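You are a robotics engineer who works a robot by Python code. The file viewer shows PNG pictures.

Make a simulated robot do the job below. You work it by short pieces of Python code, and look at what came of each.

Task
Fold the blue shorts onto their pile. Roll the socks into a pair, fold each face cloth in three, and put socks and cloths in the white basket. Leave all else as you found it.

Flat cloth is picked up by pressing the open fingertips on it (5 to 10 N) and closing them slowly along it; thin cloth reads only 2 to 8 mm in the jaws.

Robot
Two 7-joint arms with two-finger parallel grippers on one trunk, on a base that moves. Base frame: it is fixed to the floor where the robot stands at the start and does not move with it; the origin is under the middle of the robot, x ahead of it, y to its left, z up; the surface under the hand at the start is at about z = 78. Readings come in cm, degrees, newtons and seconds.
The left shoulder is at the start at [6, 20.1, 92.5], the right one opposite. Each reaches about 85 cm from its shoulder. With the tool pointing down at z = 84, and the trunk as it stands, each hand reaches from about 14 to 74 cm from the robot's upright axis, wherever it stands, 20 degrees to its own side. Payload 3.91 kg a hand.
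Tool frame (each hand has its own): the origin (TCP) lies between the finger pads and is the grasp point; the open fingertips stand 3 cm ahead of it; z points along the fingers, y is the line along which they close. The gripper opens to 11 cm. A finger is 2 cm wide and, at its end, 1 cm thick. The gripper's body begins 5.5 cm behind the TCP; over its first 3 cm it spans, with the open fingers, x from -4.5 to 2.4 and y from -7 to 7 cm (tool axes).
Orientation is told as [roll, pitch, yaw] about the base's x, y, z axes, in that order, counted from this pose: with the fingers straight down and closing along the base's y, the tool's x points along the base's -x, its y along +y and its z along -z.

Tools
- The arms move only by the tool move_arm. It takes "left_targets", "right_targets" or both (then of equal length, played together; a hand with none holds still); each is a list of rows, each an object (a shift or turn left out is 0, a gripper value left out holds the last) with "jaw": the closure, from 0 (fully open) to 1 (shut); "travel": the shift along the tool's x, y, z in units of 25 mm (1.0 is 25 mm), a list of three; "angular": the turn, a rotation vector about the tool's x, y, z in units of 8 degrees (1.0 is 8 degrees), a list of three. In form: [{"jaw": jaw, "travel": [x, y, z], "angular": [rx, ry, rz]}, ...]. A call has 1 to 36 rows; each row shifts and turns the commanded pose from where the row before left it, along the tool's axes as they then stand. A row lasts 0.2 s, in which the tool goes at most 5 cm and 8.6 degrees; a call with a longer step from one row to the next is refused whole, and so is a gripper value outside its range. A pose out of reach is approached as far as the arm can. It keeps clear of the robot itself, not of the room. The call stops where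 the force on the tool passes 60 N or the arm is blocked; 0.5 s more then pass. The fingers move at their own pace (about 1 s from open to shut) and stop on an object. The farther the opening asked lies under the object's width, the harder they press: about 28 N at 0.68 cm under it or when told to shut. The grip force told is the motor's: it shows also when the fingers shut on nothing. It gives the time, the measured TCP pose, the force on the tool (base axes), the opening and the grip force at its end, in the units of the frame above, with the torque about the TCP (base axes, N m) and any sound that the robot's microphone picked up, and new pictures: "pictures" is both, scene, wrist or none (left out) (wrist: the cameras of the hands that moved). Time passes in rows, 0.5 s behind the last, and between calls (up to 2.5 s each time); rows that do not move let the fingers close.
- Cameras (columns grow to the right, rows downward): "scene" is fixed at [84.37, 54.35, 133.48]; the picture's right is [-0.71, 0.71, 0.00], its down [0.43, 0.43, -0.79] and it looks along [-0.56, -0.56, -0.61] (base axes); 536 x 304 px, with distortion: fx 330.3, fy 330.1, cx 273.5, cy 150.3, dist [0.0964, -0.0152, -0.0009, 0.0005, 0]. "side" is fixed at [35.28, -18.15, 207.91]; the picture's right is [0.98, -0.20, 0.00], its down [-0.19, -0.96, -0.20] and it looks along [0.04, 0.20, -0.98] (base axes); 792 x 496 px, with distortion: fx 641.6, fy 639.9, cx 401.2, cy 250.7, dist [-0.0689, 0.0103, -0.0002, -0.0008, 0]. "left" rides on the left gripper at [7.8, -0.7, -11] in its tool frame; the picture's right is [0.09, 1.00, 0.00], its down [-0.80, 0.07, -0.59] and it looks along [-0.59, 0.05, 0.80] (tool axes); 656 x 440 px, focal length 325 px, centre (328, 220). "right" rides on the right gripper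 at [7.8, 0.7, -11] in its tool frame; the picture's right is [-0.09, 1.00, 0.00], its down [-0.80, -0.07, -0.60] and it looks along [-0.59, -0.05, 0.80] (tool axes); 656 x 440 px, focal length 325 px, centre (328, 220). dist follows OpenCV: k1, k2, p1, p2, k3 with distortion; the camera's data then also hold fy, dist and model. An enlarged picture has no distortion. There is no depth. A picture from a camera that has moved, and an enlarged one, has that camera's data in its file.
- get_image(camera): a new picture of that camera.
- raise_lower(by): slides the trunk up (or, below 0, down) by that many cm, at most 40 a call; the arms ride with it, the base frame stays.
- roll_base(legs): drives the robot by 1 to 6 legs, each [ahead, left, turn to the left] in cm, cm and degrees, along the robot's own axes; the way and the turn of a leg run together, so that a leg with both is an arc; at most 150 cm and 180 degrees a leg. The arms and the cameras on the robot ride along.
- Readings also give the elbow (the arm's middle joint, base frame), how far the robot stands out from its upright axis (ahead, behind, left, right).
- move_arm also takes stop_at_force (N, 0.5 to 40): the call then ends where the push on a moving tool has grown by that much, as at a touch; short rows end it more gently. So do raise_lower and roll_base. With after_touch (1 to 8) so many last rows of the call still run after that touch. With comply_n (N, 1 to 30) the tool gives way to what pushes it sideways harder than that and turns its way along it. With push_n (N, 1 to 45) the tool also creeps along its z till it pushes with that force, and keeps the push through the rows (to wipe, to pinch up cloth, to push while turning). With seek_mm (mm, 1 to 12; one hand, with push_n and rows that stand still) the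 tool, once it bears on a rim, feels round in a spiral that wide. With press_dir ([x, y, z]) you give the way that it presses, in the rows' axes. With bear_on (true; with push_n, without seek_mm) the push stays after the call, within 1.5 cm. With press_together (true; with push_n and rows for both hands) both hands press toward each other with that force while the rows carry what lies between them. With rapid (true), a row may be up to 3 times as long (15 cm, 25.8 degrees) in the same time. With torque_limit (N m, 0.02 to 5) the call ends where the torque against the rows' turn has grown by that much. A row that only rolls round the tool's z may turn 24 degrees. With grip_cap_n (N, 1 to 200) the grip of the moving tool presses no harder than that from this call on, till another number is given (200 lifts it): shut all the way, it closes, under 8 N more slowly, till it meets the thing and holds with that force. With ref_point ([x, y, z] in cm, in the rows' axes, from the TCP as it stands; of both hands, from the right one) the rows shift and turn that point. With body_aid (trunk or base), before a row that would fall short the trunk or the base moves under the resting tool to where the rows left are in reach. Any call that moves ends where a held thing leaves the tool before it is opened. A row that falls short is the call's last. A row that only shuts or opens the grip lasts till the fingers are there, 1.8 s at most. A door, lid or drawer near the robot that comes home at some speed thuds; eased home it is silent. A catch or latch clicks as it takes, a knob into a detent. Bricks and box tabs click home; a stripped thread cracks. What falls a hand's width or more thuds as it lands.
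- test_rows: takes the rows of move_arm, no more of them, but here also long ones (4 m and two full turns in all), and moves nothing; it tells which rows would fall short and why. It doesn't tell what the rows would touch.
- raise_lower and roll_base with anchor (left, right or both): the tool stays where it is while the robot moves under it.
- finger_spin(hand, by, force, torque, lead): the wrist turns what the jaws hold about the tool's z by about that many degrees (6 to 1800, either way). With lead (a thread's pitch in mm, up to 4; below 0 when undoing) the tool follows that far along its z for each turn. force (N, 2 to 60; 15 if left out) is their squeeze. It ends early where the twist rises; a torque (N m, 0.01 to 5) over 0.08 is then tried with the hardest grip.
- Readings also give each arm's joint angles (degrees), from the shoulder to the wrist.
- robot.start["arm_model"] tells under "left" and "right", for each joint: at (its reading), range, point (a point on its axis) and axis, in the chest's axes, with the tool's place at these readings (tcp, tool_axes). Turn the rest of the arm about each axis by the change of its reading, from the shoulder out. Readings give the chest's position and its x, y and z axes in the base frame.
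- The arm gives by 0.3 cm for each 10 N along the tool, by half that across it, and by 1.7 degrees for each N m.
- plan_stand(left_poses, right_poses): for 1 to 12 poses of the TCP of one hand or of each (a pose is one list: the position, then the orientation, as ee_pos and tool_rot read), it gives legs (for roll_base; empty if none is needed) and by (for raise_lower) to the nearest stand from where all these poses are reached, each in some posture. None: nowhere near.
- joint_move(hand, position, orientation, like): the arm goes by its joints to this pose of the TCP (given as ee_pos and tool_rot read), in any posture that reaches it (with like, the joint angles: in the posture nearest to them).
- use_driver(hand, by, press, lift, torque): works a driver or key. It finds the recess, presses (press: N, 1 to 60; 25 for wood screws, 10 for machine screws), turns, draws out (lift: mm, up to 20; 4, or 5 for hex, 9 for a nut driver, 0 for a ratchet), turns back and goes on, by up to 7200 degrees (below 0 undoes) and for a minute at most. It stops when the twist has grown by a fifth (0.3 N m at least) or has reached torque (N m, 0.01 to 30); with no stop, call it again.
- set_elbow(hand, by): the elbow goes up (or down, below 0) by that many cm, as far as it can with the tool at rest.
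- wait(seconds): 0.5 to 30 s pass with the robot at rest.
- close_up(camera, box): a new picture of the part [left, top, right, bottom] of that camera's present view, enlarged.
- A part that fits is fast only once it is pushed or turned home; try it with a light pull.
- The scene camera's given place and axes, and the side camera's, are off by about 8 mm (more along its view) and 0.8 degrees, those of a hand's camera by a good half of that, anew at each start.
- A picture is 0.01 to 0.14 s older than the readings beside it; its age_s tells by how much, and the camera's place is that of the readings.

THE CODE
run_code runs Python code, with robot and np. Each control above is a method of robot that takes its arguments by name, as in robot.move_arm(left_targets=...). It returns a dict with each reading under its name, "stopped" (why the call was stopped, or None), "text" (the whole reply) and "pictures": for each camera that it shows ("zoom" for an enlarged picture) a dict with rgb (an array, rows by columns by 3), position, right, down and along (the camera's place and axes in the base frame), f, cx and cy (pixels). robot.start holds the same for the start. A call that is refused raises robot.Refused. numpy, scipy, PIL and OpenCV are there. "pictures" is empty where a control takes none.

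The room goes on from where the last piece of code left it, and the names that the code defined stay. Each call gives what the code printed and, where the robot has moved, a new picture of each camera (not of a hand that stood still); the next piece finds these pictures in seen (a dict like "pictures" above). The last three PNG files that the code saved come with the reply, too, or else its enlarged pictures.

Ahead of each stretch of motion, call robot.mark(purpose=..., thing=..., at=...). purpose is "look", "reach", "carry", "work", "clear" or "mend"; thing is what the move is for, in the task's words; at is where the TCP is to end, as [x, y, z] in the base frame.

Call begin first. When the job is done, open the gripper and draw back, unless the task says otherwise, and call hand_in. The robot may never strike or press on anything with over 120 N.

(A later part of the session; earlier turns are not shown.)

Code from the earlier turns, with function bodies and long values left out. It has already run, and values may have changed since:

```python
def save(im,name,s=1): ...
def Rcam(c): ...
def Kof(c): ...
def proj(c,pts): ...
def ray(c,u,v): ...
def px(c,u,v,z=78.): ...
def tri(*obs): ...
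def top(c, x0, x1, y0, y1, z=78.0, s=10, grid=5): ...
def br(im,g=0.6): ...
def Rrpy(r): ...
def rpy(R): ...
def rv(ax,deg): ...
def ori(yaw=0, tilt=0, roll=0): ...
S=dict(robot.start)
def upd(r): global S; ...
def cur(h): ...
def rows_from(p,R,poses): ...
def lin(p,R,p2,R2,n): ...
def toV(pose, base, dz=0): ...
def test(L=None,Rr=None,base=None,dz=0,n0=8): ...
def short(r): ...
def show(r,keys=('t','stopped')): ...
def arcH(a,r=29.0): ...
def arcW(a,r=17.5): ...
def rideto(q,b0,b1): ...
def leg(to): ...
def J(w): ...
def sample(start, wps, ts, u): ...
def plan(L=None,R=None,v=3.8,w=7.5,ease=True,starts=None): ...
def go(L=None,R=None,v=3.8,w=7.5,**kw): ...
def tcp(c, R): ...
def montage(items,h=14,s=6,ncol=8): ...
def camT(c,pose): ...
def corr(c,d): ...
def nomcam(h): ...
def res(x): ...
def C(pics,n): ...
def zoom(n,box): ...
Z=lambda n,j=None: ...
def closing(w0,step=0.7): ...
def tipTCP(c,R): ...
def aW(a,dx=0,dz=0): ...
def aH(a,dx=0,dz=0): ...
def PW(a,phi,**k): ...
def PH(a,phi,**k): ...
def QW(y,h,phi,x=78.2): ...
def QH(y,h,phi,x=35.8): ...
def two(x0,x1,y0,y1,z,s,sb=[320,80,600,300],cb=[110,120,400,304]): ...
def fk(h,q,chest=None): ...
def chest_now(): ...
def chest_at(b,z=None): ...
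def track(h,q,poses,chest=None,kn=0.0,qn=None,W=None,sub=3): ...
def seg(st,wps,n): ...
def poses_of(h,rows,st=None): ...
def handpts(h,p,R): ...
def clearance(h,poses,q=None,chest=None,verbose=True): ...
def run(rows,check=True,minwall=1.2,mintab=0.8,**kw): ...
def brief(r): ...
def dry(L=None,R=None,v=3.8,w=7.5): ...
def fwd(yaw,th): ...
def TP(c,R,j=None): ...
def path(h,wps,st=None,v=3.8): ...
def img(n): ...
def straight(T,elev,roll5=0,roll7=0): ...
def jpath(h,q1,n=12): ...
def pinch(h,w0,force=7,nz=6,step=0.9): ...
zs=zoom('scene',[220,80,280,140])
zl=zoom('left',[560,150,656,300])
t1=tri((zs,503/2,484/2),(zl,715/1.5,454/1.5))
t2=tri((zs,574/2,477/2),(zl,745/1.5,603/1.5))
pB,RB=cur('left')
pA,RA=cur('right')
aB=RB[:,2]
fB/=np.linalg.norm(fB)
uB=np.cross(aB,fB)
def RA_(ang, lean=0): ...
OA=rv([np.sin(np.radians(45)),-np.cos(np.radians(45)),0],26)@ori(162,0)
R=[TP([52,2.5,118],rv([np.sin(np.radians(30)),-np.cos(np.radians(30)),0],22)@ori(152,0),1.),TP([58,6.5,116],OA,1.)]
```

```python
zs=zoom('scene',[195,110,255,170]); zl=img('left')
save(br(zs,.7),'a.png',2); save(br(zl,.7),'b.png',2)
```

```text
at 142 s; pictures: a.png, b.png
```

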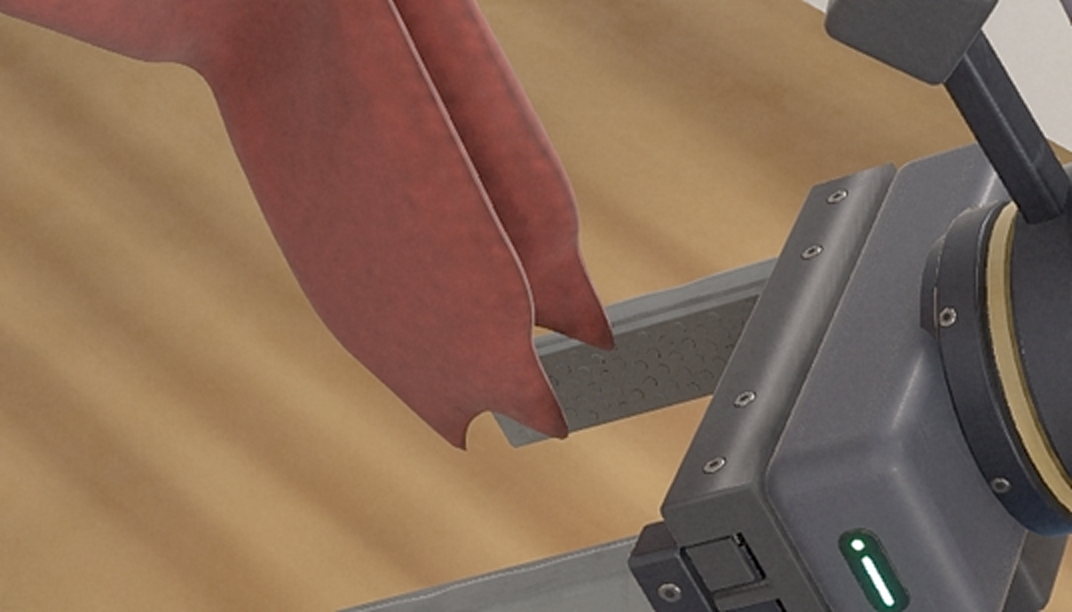

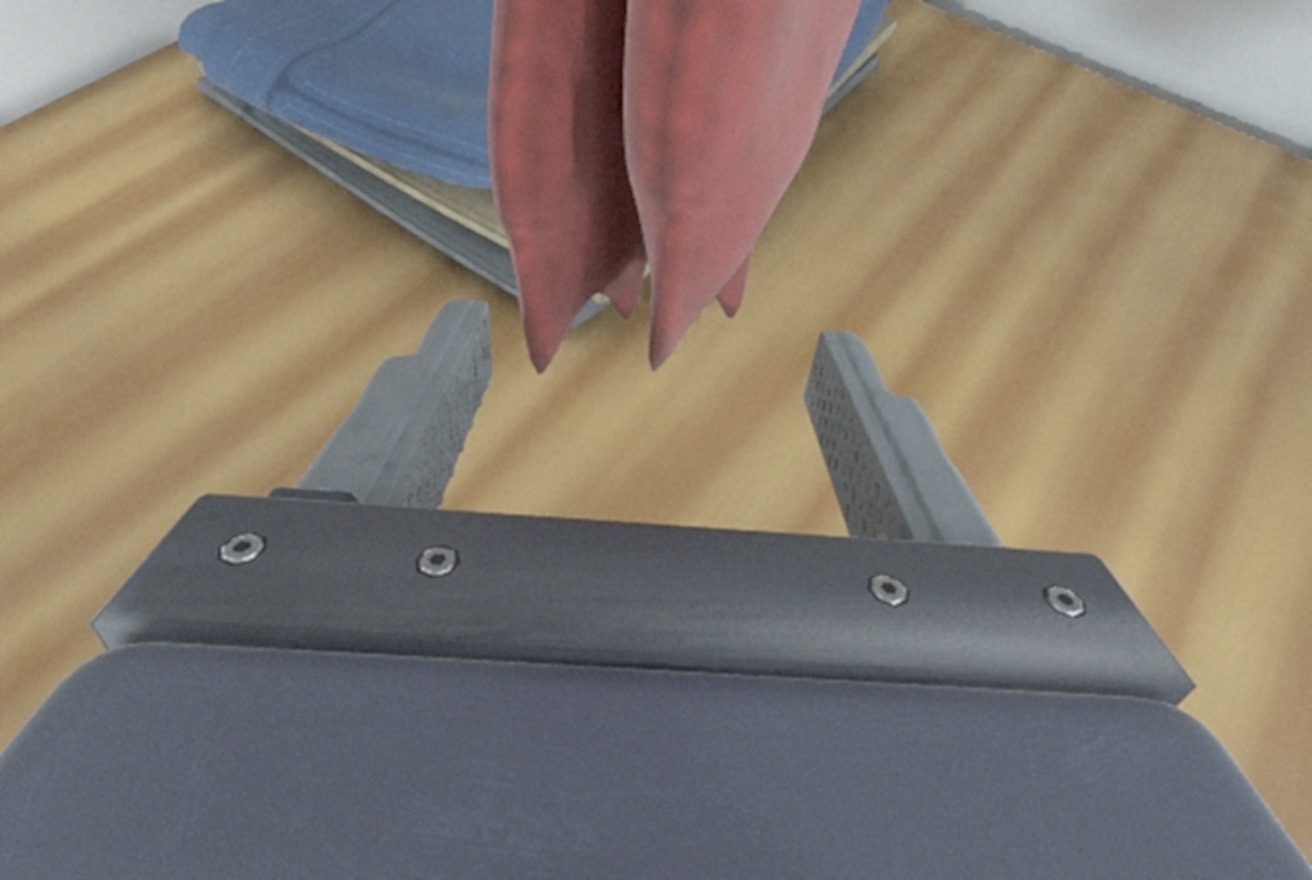

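```python
T=[tri((zs,464/2,450/2),(zl,626/2,319/2)),tri((zs,565/2,438/2),(zl,540/2,374/2)),tri((zs,612/2,349/2),(zl,655/2,371/2))]
for t in T: print(t,np.round(RB.T@(t[0]-pB),1))
loc=np.array([RB.T@(t[0]-pB) for t in T])
cen=np.array([loc[:,0].mean(),(loc[0,1]+loc[2,1])/2,(loc[0,2]+loc[1,2])/2]); print(cen)
d=RB@(np.array([-3.1,0,-0.6])-cen); print(d)
pA,RA=cur('right')
R=[(pA+d*np.array([.8,.8,.45]),RA,1.),(pA+d,RA,1.)]
dry(None,R,v=1.6); go(None,R,v=1.6)
save(br(zoom('scene',[170,110,270,200]),.7),'a.png',2); save(br(img('left'),.7),'b.png',1.5)
```

```text
(array([54.94,  9.21, 90.86]), [0.1, 0.1]) [ 1.6 -0.7  1.1]
(array([54.51, 12.06, 92.54]), [0.09, 0.09]) [ 2. -2. -2.]
(array([52.74, 11.37, 93.4 ]), [0.1, 0.1]) [ 2.7 -0.2 -2.8]
[ 2.0953158  -0.46647862 -0.47095307]
[-1.55846446  1.74805766 -4.66272931]
5 rows every row is in reach
  right wall 15.3 table 37.4 err 0.0 jointroom 34 q [ -42.   39.  -18.   67.    2.   61. -136.] elb [ 21.7 -13.6 135.1]
t 144.4 stopped None
  left [53.45, 10.18, 89.81] [-4.8, 64.8, 120.1] F [0.0, 0.3, -1.2] w 7.88 g 0.0 elb [26.2, 48.4, 111.8]
  right [55.5, 7.36, 114.02] [-23.3, 11.6, 159.5] F [0.1, -0.5, -0.5] w 0.73 g 3.7 elb [21.5, -13.9, 135.1]
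   robot x, y, heading: [-0.01, 1.82, -0.0]
   stops so far: 1
at 145 s; pictures: scene, right, side, a.png, b.png
```

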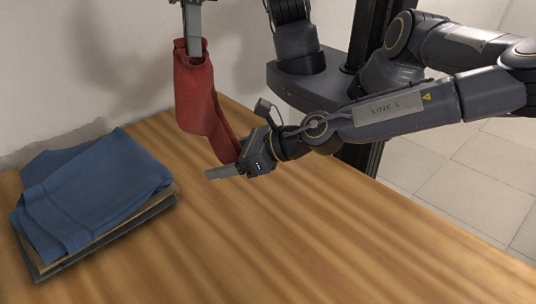

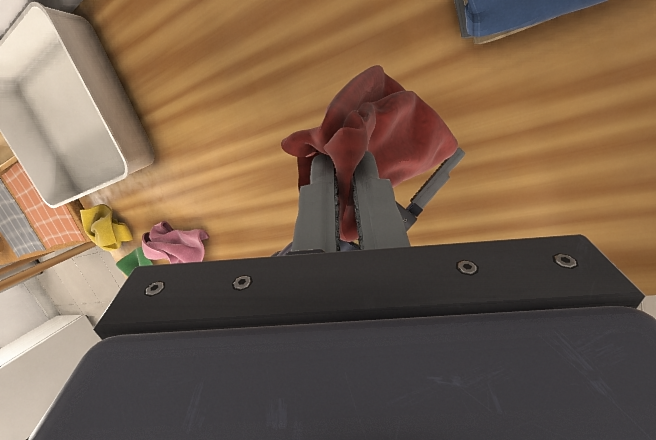

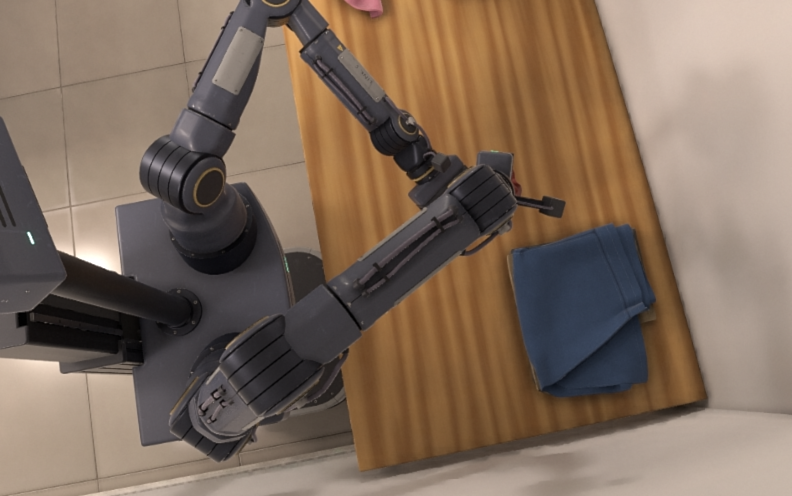

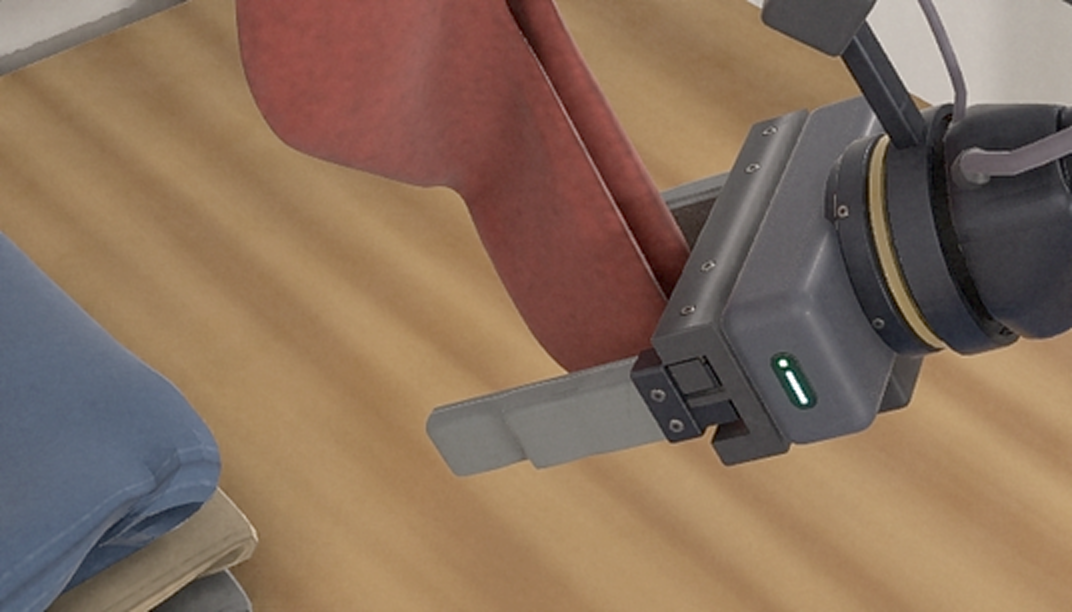

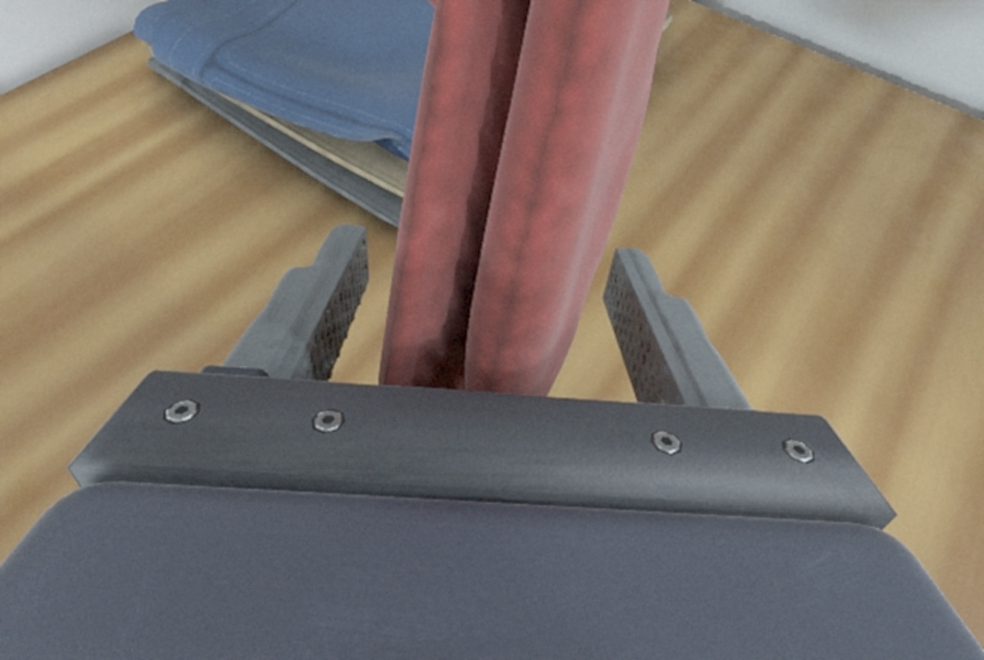

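```python
robot.mark(purpose='work',thing='socks, roll up from the toes',at=list(pB))
r=run({'left':Z(1,J(3))+Z(1,1.0)})
print(S['left_joint angles'])
PSI=[0,45,90,180,270,360,450,540]; DD=[21.2,20.9,20.0,16.5,12.8,9.0,5.2,1.0]
def Apose(psi,phi,a,ang,lean,extra=0,yaw=0):
    D=np.interp(psi,PSI,DD)+extra; r=np.interp(psi,[0,90,360,540],[0.8,1.6,2.2,3.0])
    t=np.cos(np.radians(phi))*uB-np.sin(np.radians(phi))*fB; n=np.cos(np.radians(phi))*fB+np.sin(np.radians(phi))*uB
    R_=RA_(ang,lean)
    if yaw: R_=rv(-R_[:,2],yaw)@R_
    return TP(pB+a*aB+r*n+D*t,R_,1.)
def wind(th0,th1,Awp,step=12):
    n=int(np.ceil(abs(th1-th0)/step))
    st=(*cur('right'),1.); ps=sample(st,Awp,np.arange(len(Awp)+1.),np.arange(1,n+1)/n*len(Awp))
    return {'right':rows_from(st[0],st[1],ps),'left':[dict(travel=[0,0,0],angular=[0,0,-(th1-th0)/n/8],jaw=1.) for _ in range(n)]}
Aw=[Apose(45,0,-4.5,22,18,yaw=24),Apose(90,0,-3.2,22,15,yaw=14),Apose(135,0,-2.5,22,12,yaw=6),Apose(180,0,-2.2,22,10)]
for q in Aw: print(np.round(q[0]+3*q[1][:,2],1),np.round(rpy(q[1])))
rows=wind(0,180,Aw); print(robot.test_rows(left_targets=rows['left'],right_targets=rows['right'])['text'])
for h in rows: clearance(h,poses_of(h,rows[h]))
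```

```text
t 146.9 stopped None
  left [53.44, 10.13, 89.78] [-5.0, 64.8, 119.9] F [0.0, 0.3, -1.2] w 0.38 g 28.4 elb [26.2, 48.4, 111.7]
  right [55.49, 7.33, 114.03] [-23.3, 11.6, 159.5] F [0.0, -0.2, -0.3] w 0.73 g 3.5 elb [21.5, -13.9, 135.1]
   robot x, y, heading: [-0.01, 1.82, -0.0]
   stops so far: 1
[48.1, 63.9, 53.8, 110.1, -142.7, 0.6, -126.9]
[ 57.2   7.  110.6] [-22.   0. 141.]
[ 58.    6.5 109.3] [-22.  -6. 133.]
[ 58.    6.7 107.4] [-22. -12. 126.]
[ 57.8   7.1 105.7] [-21. -16. 121.]
every row is in reach
  right wall 15.7 table 32.3 err 0.0 jointroom 41 q [ -36.   45.  -21.   65.   17.   62. -105.] elb [ 25.2 -13.1 132.8]
  left wall 44.0 table 6.1 err 0.0 jointroom 27 q [ 56.  77.  68. 110. -96.  16.  -4.] elb [ 24.6  50.2 103.3]
at 147 s; pictures: scene, left, side
```

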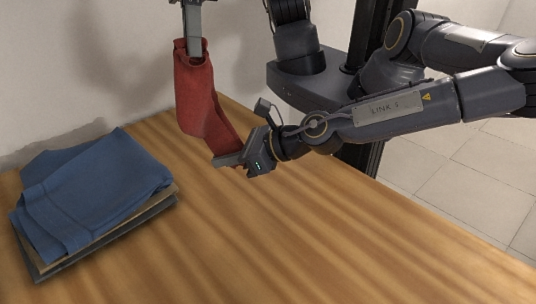

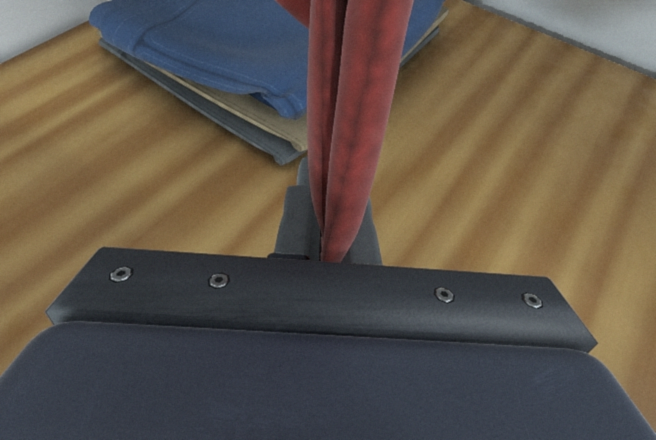

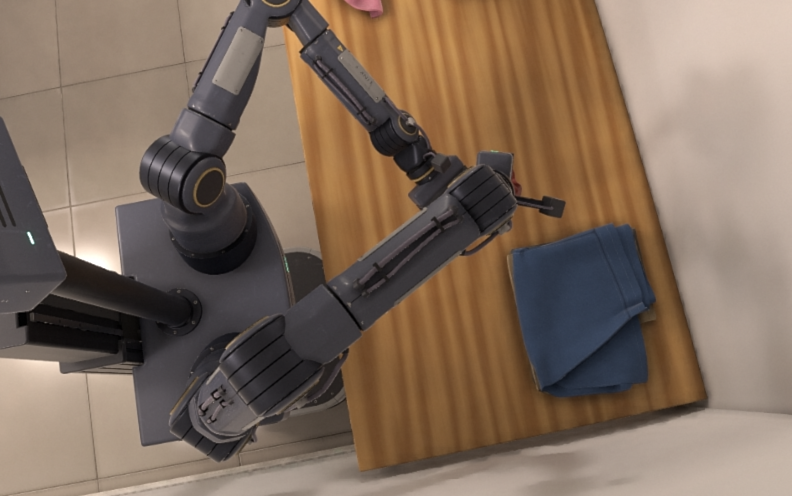

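```python
print([l for l in r['text'].split('\n') if 'allow' in l])
for tot in(360,450,540,600):
    print(tot,robot.test_rows(left_targets=[dict(travel=[0,0,0],angular=[0,0,-tot/36/8]) for _ in range(36)])['text'])
o=track('left',S['left_joint angles'],poses_of('left',[dict(travel=[0,0,0],angular=[0,0,-1.5]) for _ in range(45)]))
for i in range(0,45,4): print(12*(i+1),np.round(o[i][0]),np.round(o[i][1]),round(o[i][2],2))
```

```text
["left joints allow a turn about the tool's z of: [60.0, -360.0]"]
360 every row is in reach
450 left hand would fall short: row 31, 32, 33, 34, 35, 36 (row 31: joint 2, 7 at its end (1 is at the shoulder); short by 0.2 cm and 13.0 degrees; another posture of the arm reaches the last pose; with body_aid the robot looks for a place from which the rows are in reach)
540 every row is in reach
600 every row is in reach
12 [  48.   64.   53.  110. -137.    0. -121.] [ 26.  48. 112.] 0.0
60 [  48.   65.   54.  110. -113.    1.  -97.] [ 26.  48. 111.] 0.0
108 [ 51.  68.  58. 110. -94.   5. -71.] [ 26.  49. 109.] 0.0
156 [ 54.  75.  65. 110. -95.  13. -27.] [ 25.  50. 105.] 0.0
204 [ 57.  80.  70. 110. -97.  19.  19.] [ 24.  50. 102.] 0.0
252 [ 58.  86.  75. 110. -99.  26.  65.] [24. 50. 98.] 0.0
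300 [  60.   92.   80.  110. -101.   32.  110.] [23. 49. 95.] 0.0
348 [  60.   98.   85.  110. -103.   39.  156.] [23. 48. 91.] 0.0
396 [  58.  118.  105.  110. -113.   64.  172.] [22. 41. 82.] 1.78
444 [  46.  118.  127.  109. -121.   87.  172.] [27. 37. 83.] 9.58
492 [  18.  118.  147.  107. -140.  115.  172.] [34. 26. 88.] 13.6
540 [  24.  118.  128.  118. -148.   93.  117.] [33. 28. 86.] 16.98
at 147 s; pictures: scene, side
```

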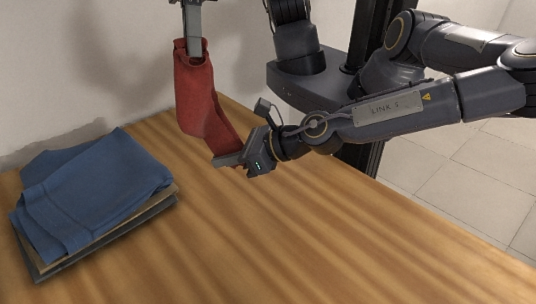

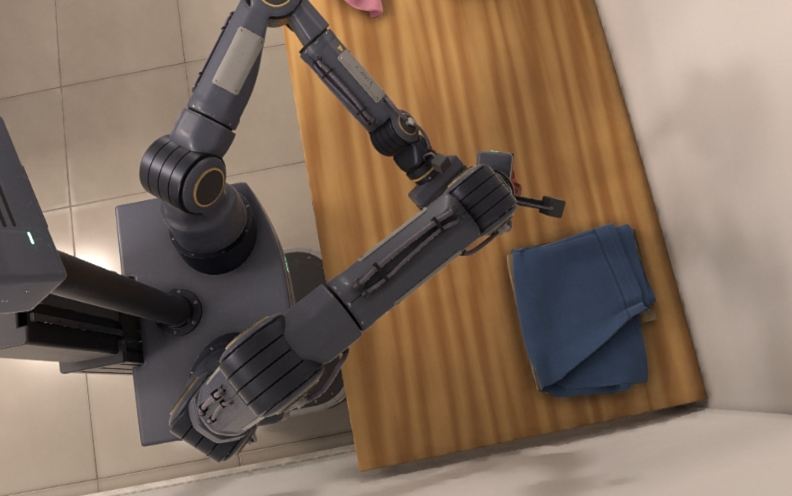

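```python
def Bpath(q0,dth,j6,n):
    q0=np.array(q0,float); p0,R0_,_,_=fk('left',q0); pm,Rm=cur('left'); out=[]
    for i in range(1,n+1):
        t=i/n; q=q0.copy(); q[4]+=dth*t/2; q[6]+=dth*t/2; q[5]=q0[5]+(j6-q0[5])*min(1,dth*t/40)
        p,R,_,_=fk('left',q); out.append((p-p0+pm,(Rm@R0_.T)@R,1.))
    return out
for j6 in(3,5):
  for pert in(0,1,-1):
    q0=np.array(S['left_joint angles']); ps=Bpath(q0,440,j6,58)
    q1=q0+np.array([0,0,0,0.6*pert,0,0,0]); p1,R1_,_,_=fk('left',q1); pm,Rm=cur('left')
    ps2=poses_of('left',rows_from(pm,Rm,ps),(p1,rv([0,0,1],0.7*pert+1e-9)@R1_))
    o=track('left',q1,ps2); print(j6,pert,[ (list(np.round(o[i][0][4:]).astype(int)),int(o[i][1][2])) for i in(10,20,30,45,57)])
ps=Bpath(S['left_joint angles'],440,5,36)
print(robot.test_rows(left_targets=rows_from(*cur('left'),ps))['text'])
```

```text
3 0 [([np.int64(-100), np.int64(3), np.int64(-86)], 111), ([np.int64(-73), np.int64(5), np.int64(-38)], 111), ([np.int64(-37), np.int64(3), np.int64(2)], 111), ([np.int64(19), np.int64(3), np.int64(60)], 111), ([np.int64(64), np.int64(2), np.int64(106)], 111)]
3 1 [([np.int64(-103), np.int64(9), np.int64(-87)], 108), ([np.int64(-95), np.int64(21), np.int64(-26)], 102), ([np.int64(-94), np.int64(26), np.int64(45)], 98), ([np.int64(-98), np.int64(33), np.int64(156)], 93), ([np.int64(-120), np.int64(87), np.int64(172)], 83)]
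3 -1 [([np.int64(-100), np.int64(-3), np.int64(-83)], 114), ([np.int64(-95), np.int64(-15), np.int64(-5)], 119), ([np.int64(-94), np.int64(-21), np.int64(72)], 121), ([np.int64(-90), np.int64(-26), np.int64(172)], 121), ([np.int64(-89), np.int64(-21), np.int64(172)], 119)]
5 0 [([np.int64(-100), np.int64(6), np.int64(-87)], 111), ([np.int64(-76), np.int64(8), np.int64(-37)], 110), ([np.int64(-41), np.int64(6), np.int64(6)], 110), ([np.int64(14), np.int64(4), np.int64(64)], 111), ([np.int64(58), np.int64(2), np.int64(110)], 110)]
5 1 [([np.int64(-103), np.int64(11), np.int64(-87)], 108), ([np.int64(-93), np.int64(21), np.int64(-27)], 103), ([np.int64(-86), np.int64(21), np.int64(42)], 102), ([np.int64(-59), np.int64(6), np.int64(134)], 108), ([np.int64(-4), np.int64(0), np.int64(172)], 109)]
5 -1 [([np.int64(-98), np.int64(-1), np.int64(-85)], 114), ([np.int64(-96), np.int64(-17), np.int64(-2)], 120), ([np.int64(-96), np.int64(-25), np.int64(76)], 122), ([np.int64(-90), np.int64(-31), np.int64(172)], 123), ([np.int64(-88), np.int64(-26), np.int64(172)], 120)]
every row is in reach
at 147 s; pictures: scene, side
```

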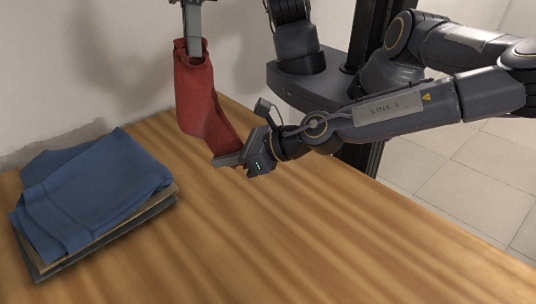

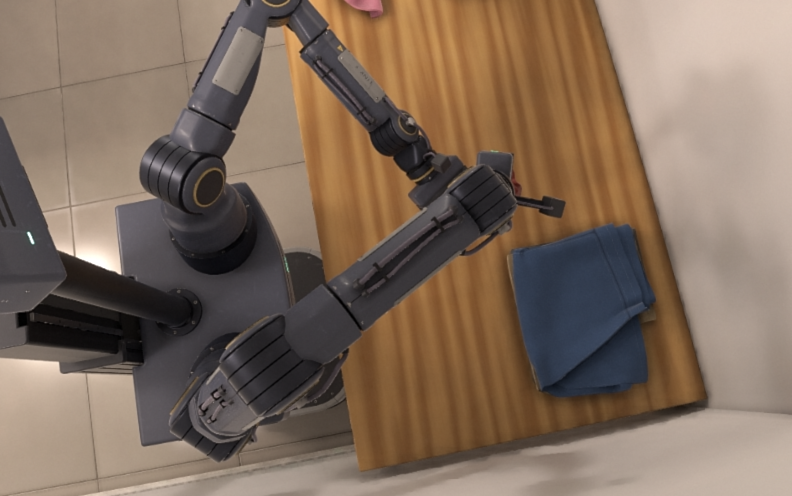

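```python
def Bpath(q0,dth,j6,n,share=.5,ramp=30):
    q0=np.array(q0,float); p0,R0_,_,_=fk('left',q0); pm,Rm=cur('left'); out=[]
    for i in range(1,n+1):
        t=i/n; q=q0.copy(); q[4]+=dth*t*share; q[6]+=dth*t*(1-share); q[5]=q0[5]+(j6-q0[5])*min(1,dth*t/ramp)
        p,R,_,_=fk('left',q); out.append((p-p0+pm,(Rm@R0_.T)@R,1.))
    return out
for j6,sh in((6,.6),(8,.55),(8,.65)):
  for pert in(0,1,-1):
    q0=np.array(S['left_joint angles']); ps=Bpath(q0,190,j6,26,sh)
    q1=q0+np.array([0,0,0,0.6*pert,0,0,0]); p1,R1_,_,_=fk('left',q1); pm,Rm=cur('left')
    ps2=poses_of('left',rows_from(pm,Rm,ps),(p1,rv([0,0,1],0.7*pert+1e-9)@R1_))
    o=track('left',q1,ps2); print(j6,sh,pert,[ (np.round(o[i][0][4:]).astype(int).tolist(),int(o[i][1][2])) for i in(6,12,18,25)])
```

```text
6 0.6 0 [([-116, 5, -102], 112), ([-94, -6, -73], 117), ([-97, -16, -22], 120), ([-97, -23, 31], 122)]
6 0.6 1 [([-116, 8, -103], 111), ([-95, 10, -82], 109), ([-84, 12, -51], 108), ([-65, 9, -17], 109)]
6 0.6 -1 [([-115, 2, -101], 113), ([-97, -9, -68], 118), ([-98, -18, -20], 121), ([-98, -25, 33], 122)]
8 0.55 0 [([-116, 8, -102], 112), ([-90, 8, -84], 111), ([-72, 10, -60], 110), ([-49, 9, -32], 110)]
8 0.55 1 [([-116, 10, -103], 110), ([-97, 14, -81], 108), ([-87, 18, -49], 106), ([-73, 15, -11], 107)]
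8 0.55 -1 [([-115, 5, -102], 113), ([-96, -9, -69], 119), ([-99, -18, -18], 122), ([-99, -26, 36], 123)]
8 0.65 0 [([-115, 6, -102], 112), ([-97, -10, -68], 119), ([-99, -20, -17], 122), ([-98, -28, 34], 123)]
8 0.65 1 [([-115, 9, -103], 111), ([-88, 8, -86], 111), ([-69, 10, -63], 110), ([-46, 9, -36], 110)]
8 0.65 -1 [([-114, 3, -101], 114), ([-99, -12, -64], 120), ([-100, -21, -16], 122), ([-99, -29, 36], 123)]
at 147 s; pictures: none, as the robot has not moved
```

```python
q0=np.array(S['left_joint angles']); p0,R0m,_,_=fk('left',q0); pm,Rm=cur('left')
q1=q0.copy(); q1[4]=-53; q1[5]=6
p1,R1m,_,_=fk('left',q1)
print(p1-p0)
Rt=(Rm@R0m.T)@R1m; pt=pm+(p1-p0)
print(np.round(pt,1),np.round(Rt,2))
for pert in(0,1,-1):
    qq=q1+np.array([0,0,0,0.6*pert,0,0,0]); pp,RR_,_,_=fk('left',qq)
    o=track('left',qq,poses_of('left',[dict(travel=[0,0,0],angular=[0,0,-1.25]) for _ in range(42)],(pp,rv([0,0,1],0.7*pert+1e-9)@RR_)))
    print([ (np.round(o[i][0][4:]).astype(int).tolist(),int(o[i][1][2])) for i in(6,14,22,30,36,41)])
```

```text
[-1.58201218 -0.14739853 -1.44865041]
[51.9 10.  88.3] [[ 0.86  0.25  0.45]
 [ 0.51 -0.43 -0.75]
 [ 0.01  0.87 -0.49]]
[([-19, 4, -89], 113), ([21, 4, -48], 114), ([60, 7, -4], 116), ([82, 17, 60], 120), ([86, 21, 119], 122), ([87, 22, 169], 122)]
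[([-18, 3, -89], 113), ([22, 3, -48], 114), ([61, 5, -5], 116), ([84, 15, 58], 120), ([87, 18, 117], 121), ([88, 20, 167], 122)]
[([-19, 5, -89], 113), ([21, 5, -47], 114), ([59, 9, -3], 117), ([81, 18, 62], 121), ([84, 22, 121], 122), ([86, 24, 170], 123)]
at 147 s; pictures: none, as the robot has not moved
```

```python
def setB(p,R):
    global pB,aB,fB,uB
    pB=np.array(p); aB=R[:,2].copy(); fB=np.cross([0,0,1],aB); fB/=np.linalg.norm(fB); uB=np.cross(aB,fB)
setB(pt,Rt)
A90=Apose(90,0,-4,22,18,yaw=18); print(A90[0]+3*A90[1][:,2],rpy(A90[1]))
go(None,[A90],v=1.5,w=6)
r=upd(robot.joint_move(hand='left',position=list(map(float,pt)),orientation=list(map(float,rpy(Rt))),like=list(map(float,q1)))); brief(r); print(S['left_joint angles'])
save(br(zoom('scene',[140,20,300,200]),.7),'c.png',2.4)
```

```text
[ 56.53332168   5.30460916 107.69194288] [-22.35643695  -6.31643583 131.20817961]
t 148.7 stopped None
  left [53.41, 10.22, 89.77] [-5.1, 64.8, 119.9] F [-0.1, 0.2, -1.1] w 0.38 g 28.0 elb [26.2, 48.4, 111.7]
  right [55.89, 4.29, 110.41] [-22.6, -6.4, 131.3] F [0.0, -0.1, 0.0] w 0.73 g 3.5 elb [22.5, -14.0, 134.6]
   robot x, y, heading: [-0.01, 1.82, -0.0]
   stops so far: 1
Traceback (most recent call last):
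  File "code63", line 8, in <module>
    r=upd(robot.joint_move(hand='left',position=list(map(float,pt)),orientation=list(map(float,rpy(Rt))),like=list(map(float,q1)))); brief(r); print(S['left_joint angles'])
          ~~~~~~~~~~~~~~~~^^^^^^^^^^^^^^^^^^^^^^^^^^^^^^^^^^^^^^^^^^^^^^^^^^^^^^^^^^^^^^^^^^^^^^^^^^^^^^^^^^^^^^^^^^^^^^^^^^^^^^^^
Refused: it found no way there; nothing moved
at 149 s; pictures: scene, right, side
```

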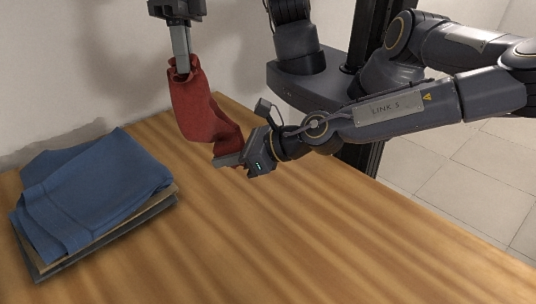

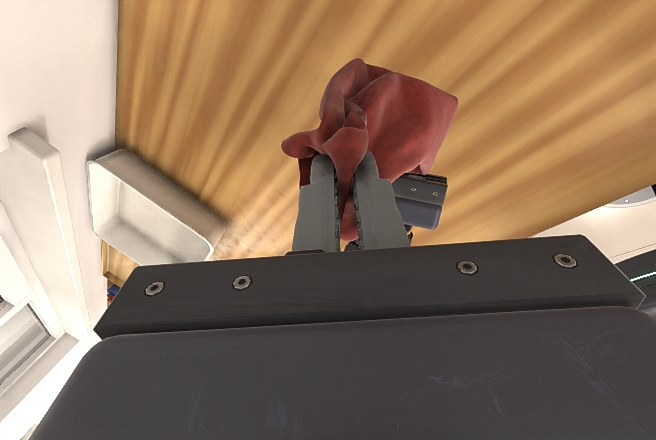

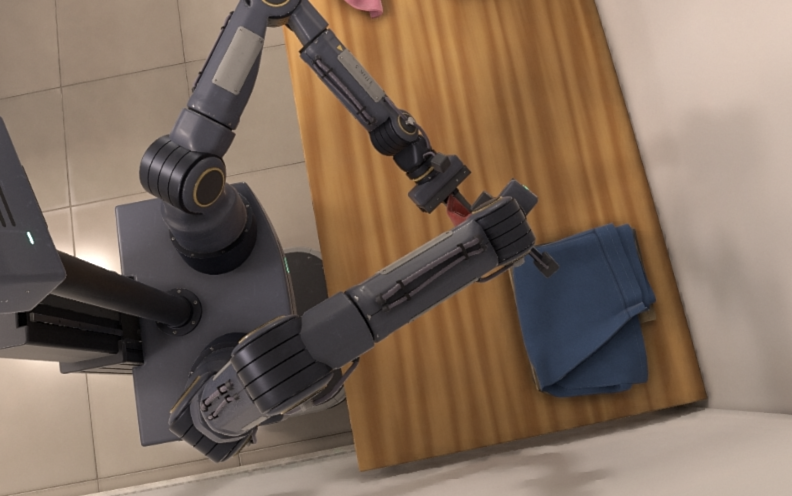

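```python
ps=Bpath(S['left_joint angles'],90,7,13,.45,ramp=45)
o=track('left',S['left_joint angles'],ps); print([ (np.round(o[i][0][4:]).astype(int).tolist(),int(o[i][1][2])) for i in(3,6,9,12)])
setB(ps[-1][0],ps[-1][1]); print(pB,aB)
A90=Apose(90,0,-3.2,22,15,yaw=14); print(A90[0]+3*A90[1][:,2])
st=(*cur('right'),1.)
rows={'left':rows_from(*cur('left'),ps),'right':rows_from(st[0],st[1],sample(st,[A90],[0,1.],np.arange(1,14)/13))}
r=run(rows); print(S['left_joint angles'])
save(br(zoom('scene',[140,20,300,200]),.7),'c.png',2.4)
```

```text
[([-129, 5, -113], 111), ([-118, 8, -103], 111), ([-108, 9, -94], 110), ([-99, 12, -83], 109)]
[53.20221753 11.43780079 87.7240594 ] [ 0.51559399 -0.67775715 -0.52425672]
[ 59.17399458   6.23044107 106.43332116]
t 152.0 stopped None
  left [53.29, 11.45, 87.7] [58.5, 3.1, -144.7] F [0.2, 0.3, -1.1] w 0.38 g 28.0 elb [25.7, 49.2, 109.5]
  right [58.71, 5.01, 109.13] [-22.9, -12.4, 134.7] F [0.0, 0.1, -0.2] w 0.73 g 4.0 elb [26.5, -14.0, 132.0]
   robot x, y, heading: [-0.01, 1.82, -0.0]
   stops so far: 1
[50.7, 67.2, 57.8, 109.9, -99.9, 10.9, -83.0]
at 152 s; pictures: scene, right, left, side, c.png
```

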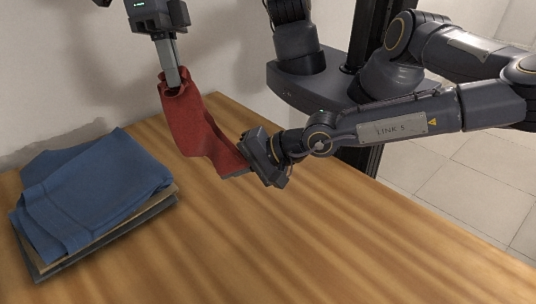

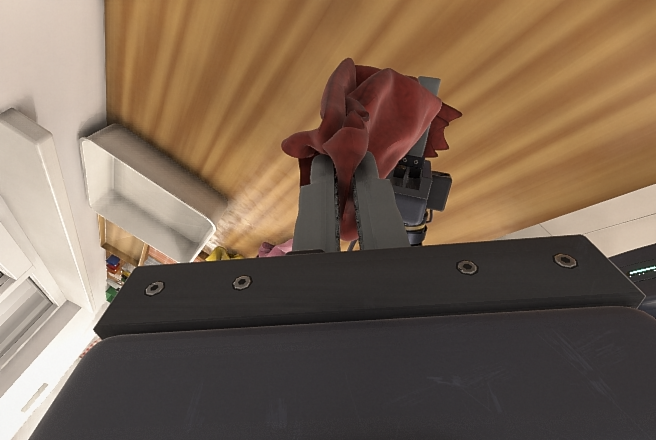

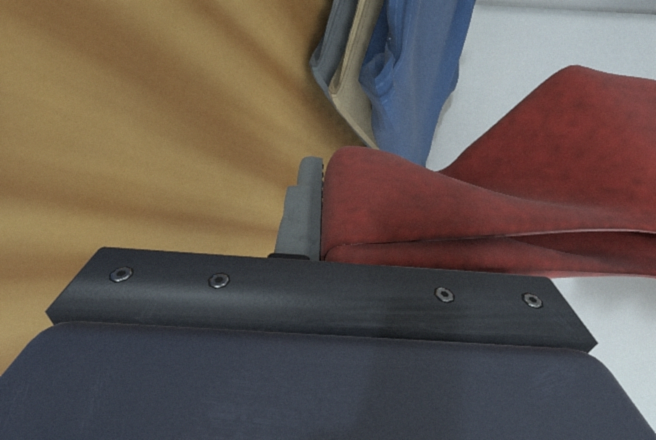

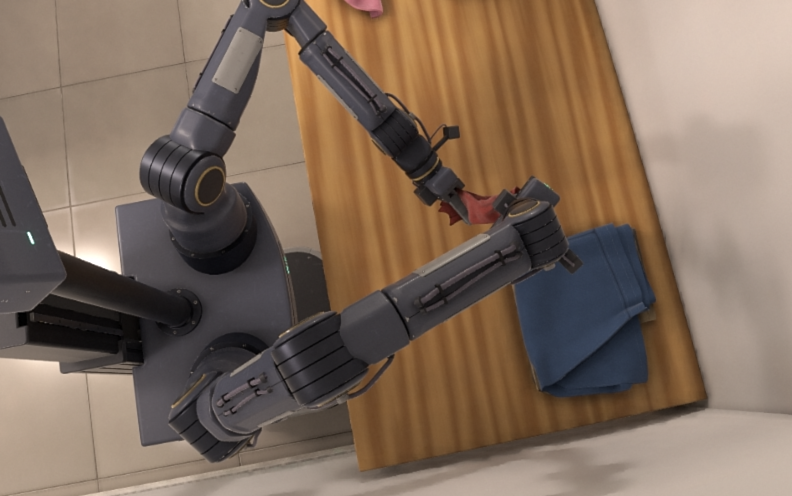

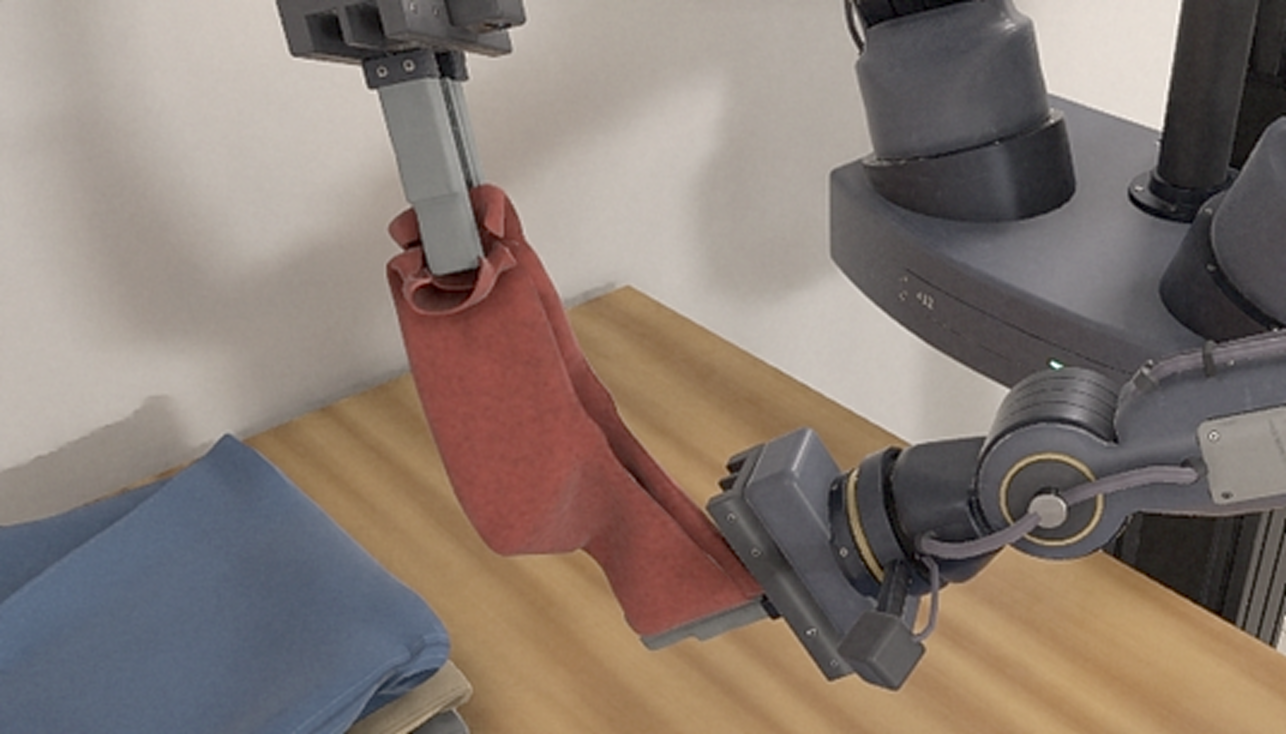

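```python
def stage(th0,th1,j6,share,Afun,n=None,doit=True):
    n=n or int(np.ceil((th1-th0)/7.8))
    ps=Bpath(S['left_joint angles'],th1-th0,j6,n,share,ramp=th1-th0)
    o=track('left',S['left_joint angles'],ps); print([ (np.round(o[i][0][4:]).astype(int).tolist(),int(o[i][1][2])) for i in range(n//4,n,max(1,n//4))],np.round(o[-1][0]))
    As=[]
    for i,q in enumerate(ps):
        setB(q[0],q[1]); As.append(Afun(th0+(th1-th0)*(i+1)/n))
    rows={'left':rows_from(*cur('left'),ps),'right':rows_from(*cur('right'),As)}
    print('B end',np.round(pB,1),np.round(aB,2),'A tip',np.round(As[-1][0]+3*As[-1][1][:,2],1),'max step',max(np.linalg.norm(q['angular'])*8 for x in rows.values() for q in x),max(np.linalg.norm(q['travel'])*2.5 for q in rows['right']))
    return rows
I=lambda x,xs,ys: float(np.interp(x,xs,ys))
def A2f(th): return Apose(th,0,I(th,[90,220],[-3.2,-2.5]),22,I(th,[90,220],[15,10]),yaw=I(th,[90,220],[14,3])+1e-6,extra=I(th,[90,220],[0,.3]))
for j6,sh in((8,.5),(11,.4),(6,.5)): rows=stage(90,220,j6,sh,A2f)
```

```text
[([-84, 13, -63], 107), ([-73, 12, -44], 107), ([-60, 11, -25], 108), ([-46, 10, -8], 108)] [ 52.  69.  59. 110. -46.  10.  -8.]
B end [51.4  9.  89.7] [ 0.42 -0.8  -0.42] A tip [ 55.    6.1 104.5] max step 7.6299461743652115 0.4337409267695152
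[([-87, 14, -60], 107), ([-77, 14, -39], 107), ([-66, 13, -19], 108), ([-52, 12, -2], 108)] [ 51.  69.  59. 109. -52.  12.  -2.]
B end [50.8  9.3 88.5] [ 0.39 -0.78 -0.48] A tip [ 54.8   5.6 103. ] max step 7.613884283015878 0.4189091351026309
[([-84, 13, -63], 107), ([-73, 11, -43], 107), ([-60, 9, -25], 108), ([-46, 7, -8], 108)] [ 51.  69.  59. 110. -46.   7.  -8.]
B end [52.   9.1 90. ] [ 0.45 -0.79 -0.41] A tip [ 55.5   6.7 104.9] max step 7.641501041588304 0.41422452886521655
at 152 s; pictures: none, as the robot has not moved
```

```python
rows=stage(90,220,7,.5,A2f); r=run(rows); print(S['left_joint angles'])
save(br(zoom('scene',[160,60,300,210]),.7),'c.png',2.2)
```

```text
[([-84, 13, -63], 107), ([-73, 12, -43], 107), ([-60, 10, -25], 108), ([-46, 8, -8], 108)] [ 51.  69.  59. 110. -46.   8.  -8.]
B end [51.7  9.  89.8] [ 0.44 -0.8  -0.42] A tip [ 55.3   6.4 104.7] max step 7.635771986819654 0.42312230627476677
t 157.9 stopped None
  left [51.6, 8.98, 89.85] [-54.6, -44.1, 2.3] F [-0.2, 0.2, -0.9] w 0.38 g 28.1 elb [25.5, 49.5, 108.5]
  right [54.67, 5.26, 107.4] [-21.5, -14.4, 118.1] F [0.2, -0.1, -0.4] w 0.73 g 3.0 elb [22.2, -13.6, 134.7]
   robot x, y, heading: [-0.01, 1.82, -0.0]
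   stops so far: 1
[51.7, 68.6, 59.7, 110.0, -47.3, 8.4, -6.3]
at 158 s; pictures: scene, right, left, side, c.png
```

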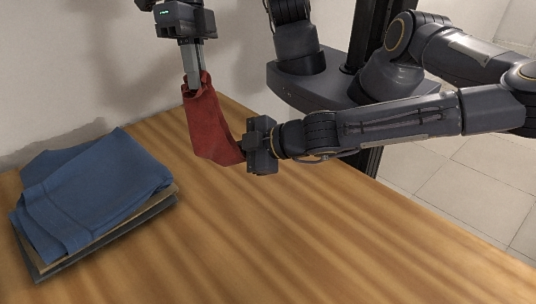

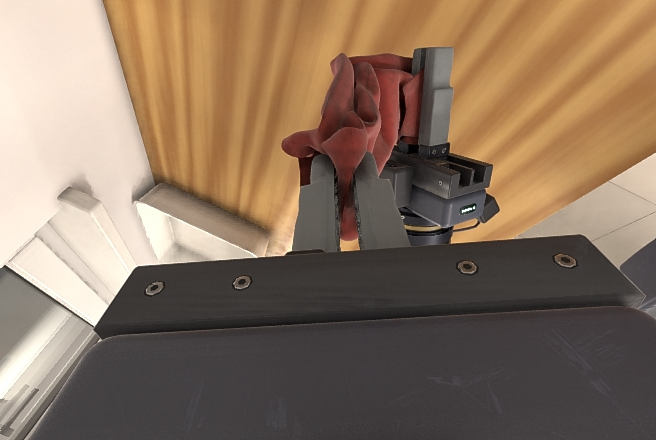

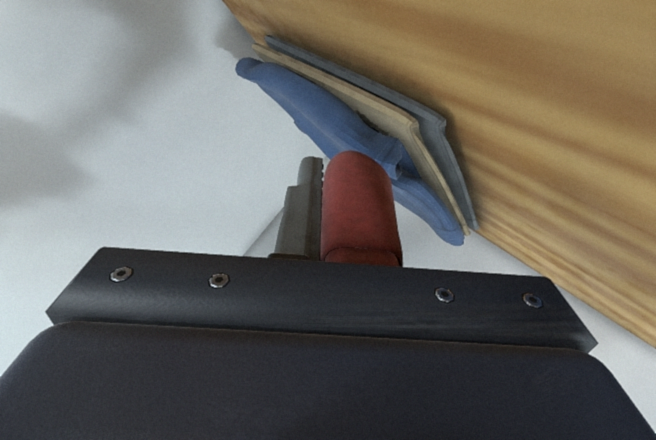

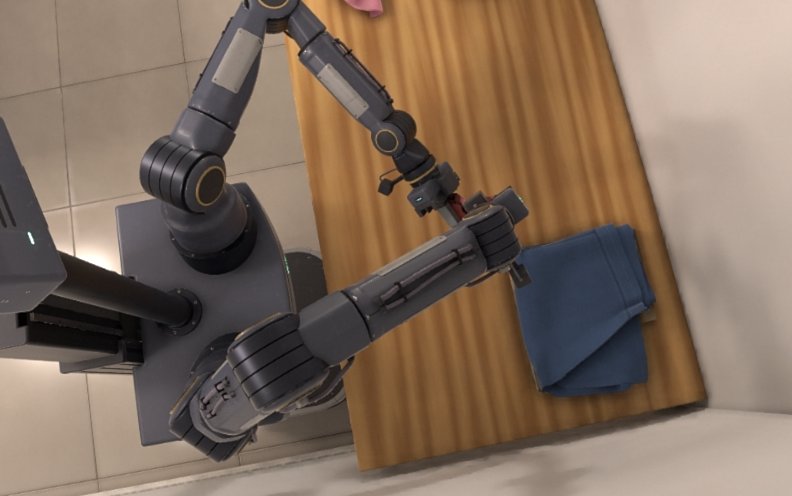

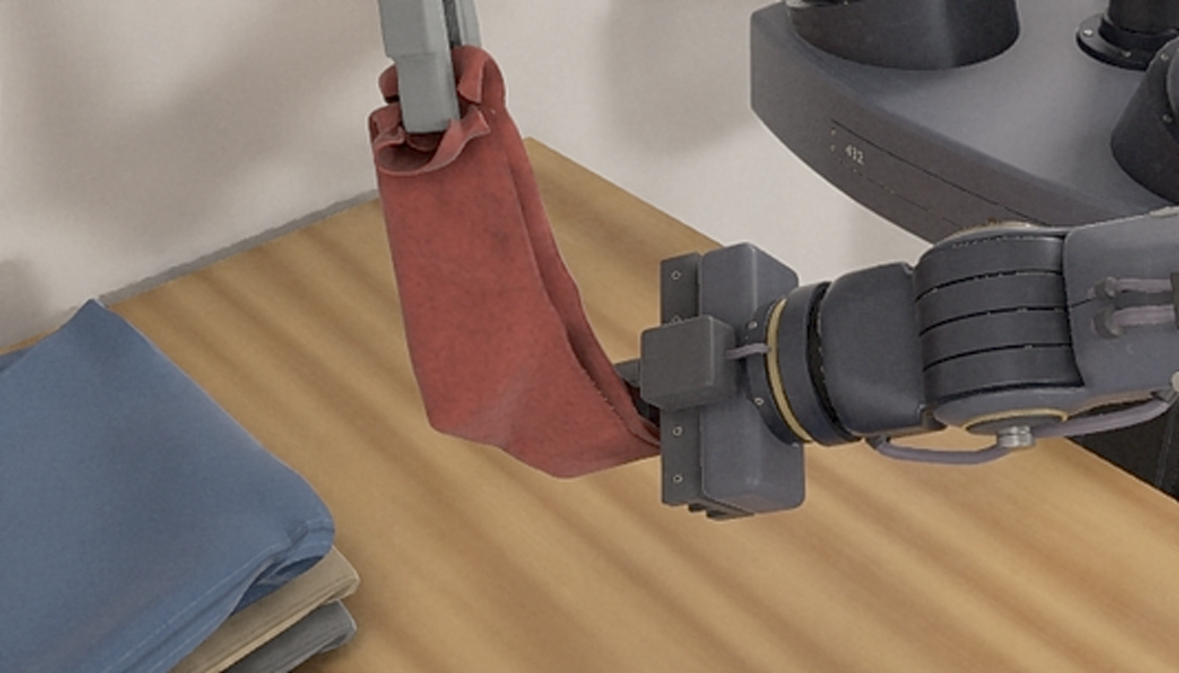

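```python
setB(*cur('left'))
Aw=[Apose(th,0,-2.3,22,I(th,[220,370],[10,6]),yaw=I(th,[220,370],[3,0])+1e-6,extra=I(th,[220,370],[0,-0.9])) for th in(270,320,370)]
rows=wind(220,370,Aw,step=10)
for h in rows: clearance(h,poses_of(h,rows[h]))
r=run(rows); print(S['left_joint angles'])
save(br(zoom('scene',[170,80,290,200]),.7),'c.png',2.2)
save(br(zoom('right',[240,20,500,260]),.7),'b.png',1.5)
```

```text
right wall 15.7 table 24.1 err 0.0 jointroom 61 q [ -38.   45.  -21.   83.   22.   44. -105.] elb [ 24.6 -12.6 133.1]
  left wall 44.3 table 6.6 err 0.0 jointroom 42 q [ 47.  63.  51. 110.  26.   7.  75.] elb [ 26.6  47.9 112.7]
t 162.9 stopped None
  left [51.65, 8.95, 89.8] [21.2, 63.7, 142.4] F [-0.4, 0.4, -1.3] w 0.38 g 28.1 elb [26.5, 48.0, 112.6]
  right [53.56, 7.81, 100.42] [-21.0, -18.9, 116.3] F [0.3, -0.1, -0.4] w 0.73 g 2.9 elb [24.3, -12.5, 133.2]
   robot x, y, heading: [-0.01, 1.82, -0.0]
   stops so far: 1
[46.9, 62.6, 51.5, 110.1, 28.7, 6.1, 72.3]
at 164 s; pictures: scene, right, left, side, c.png, b.png
```

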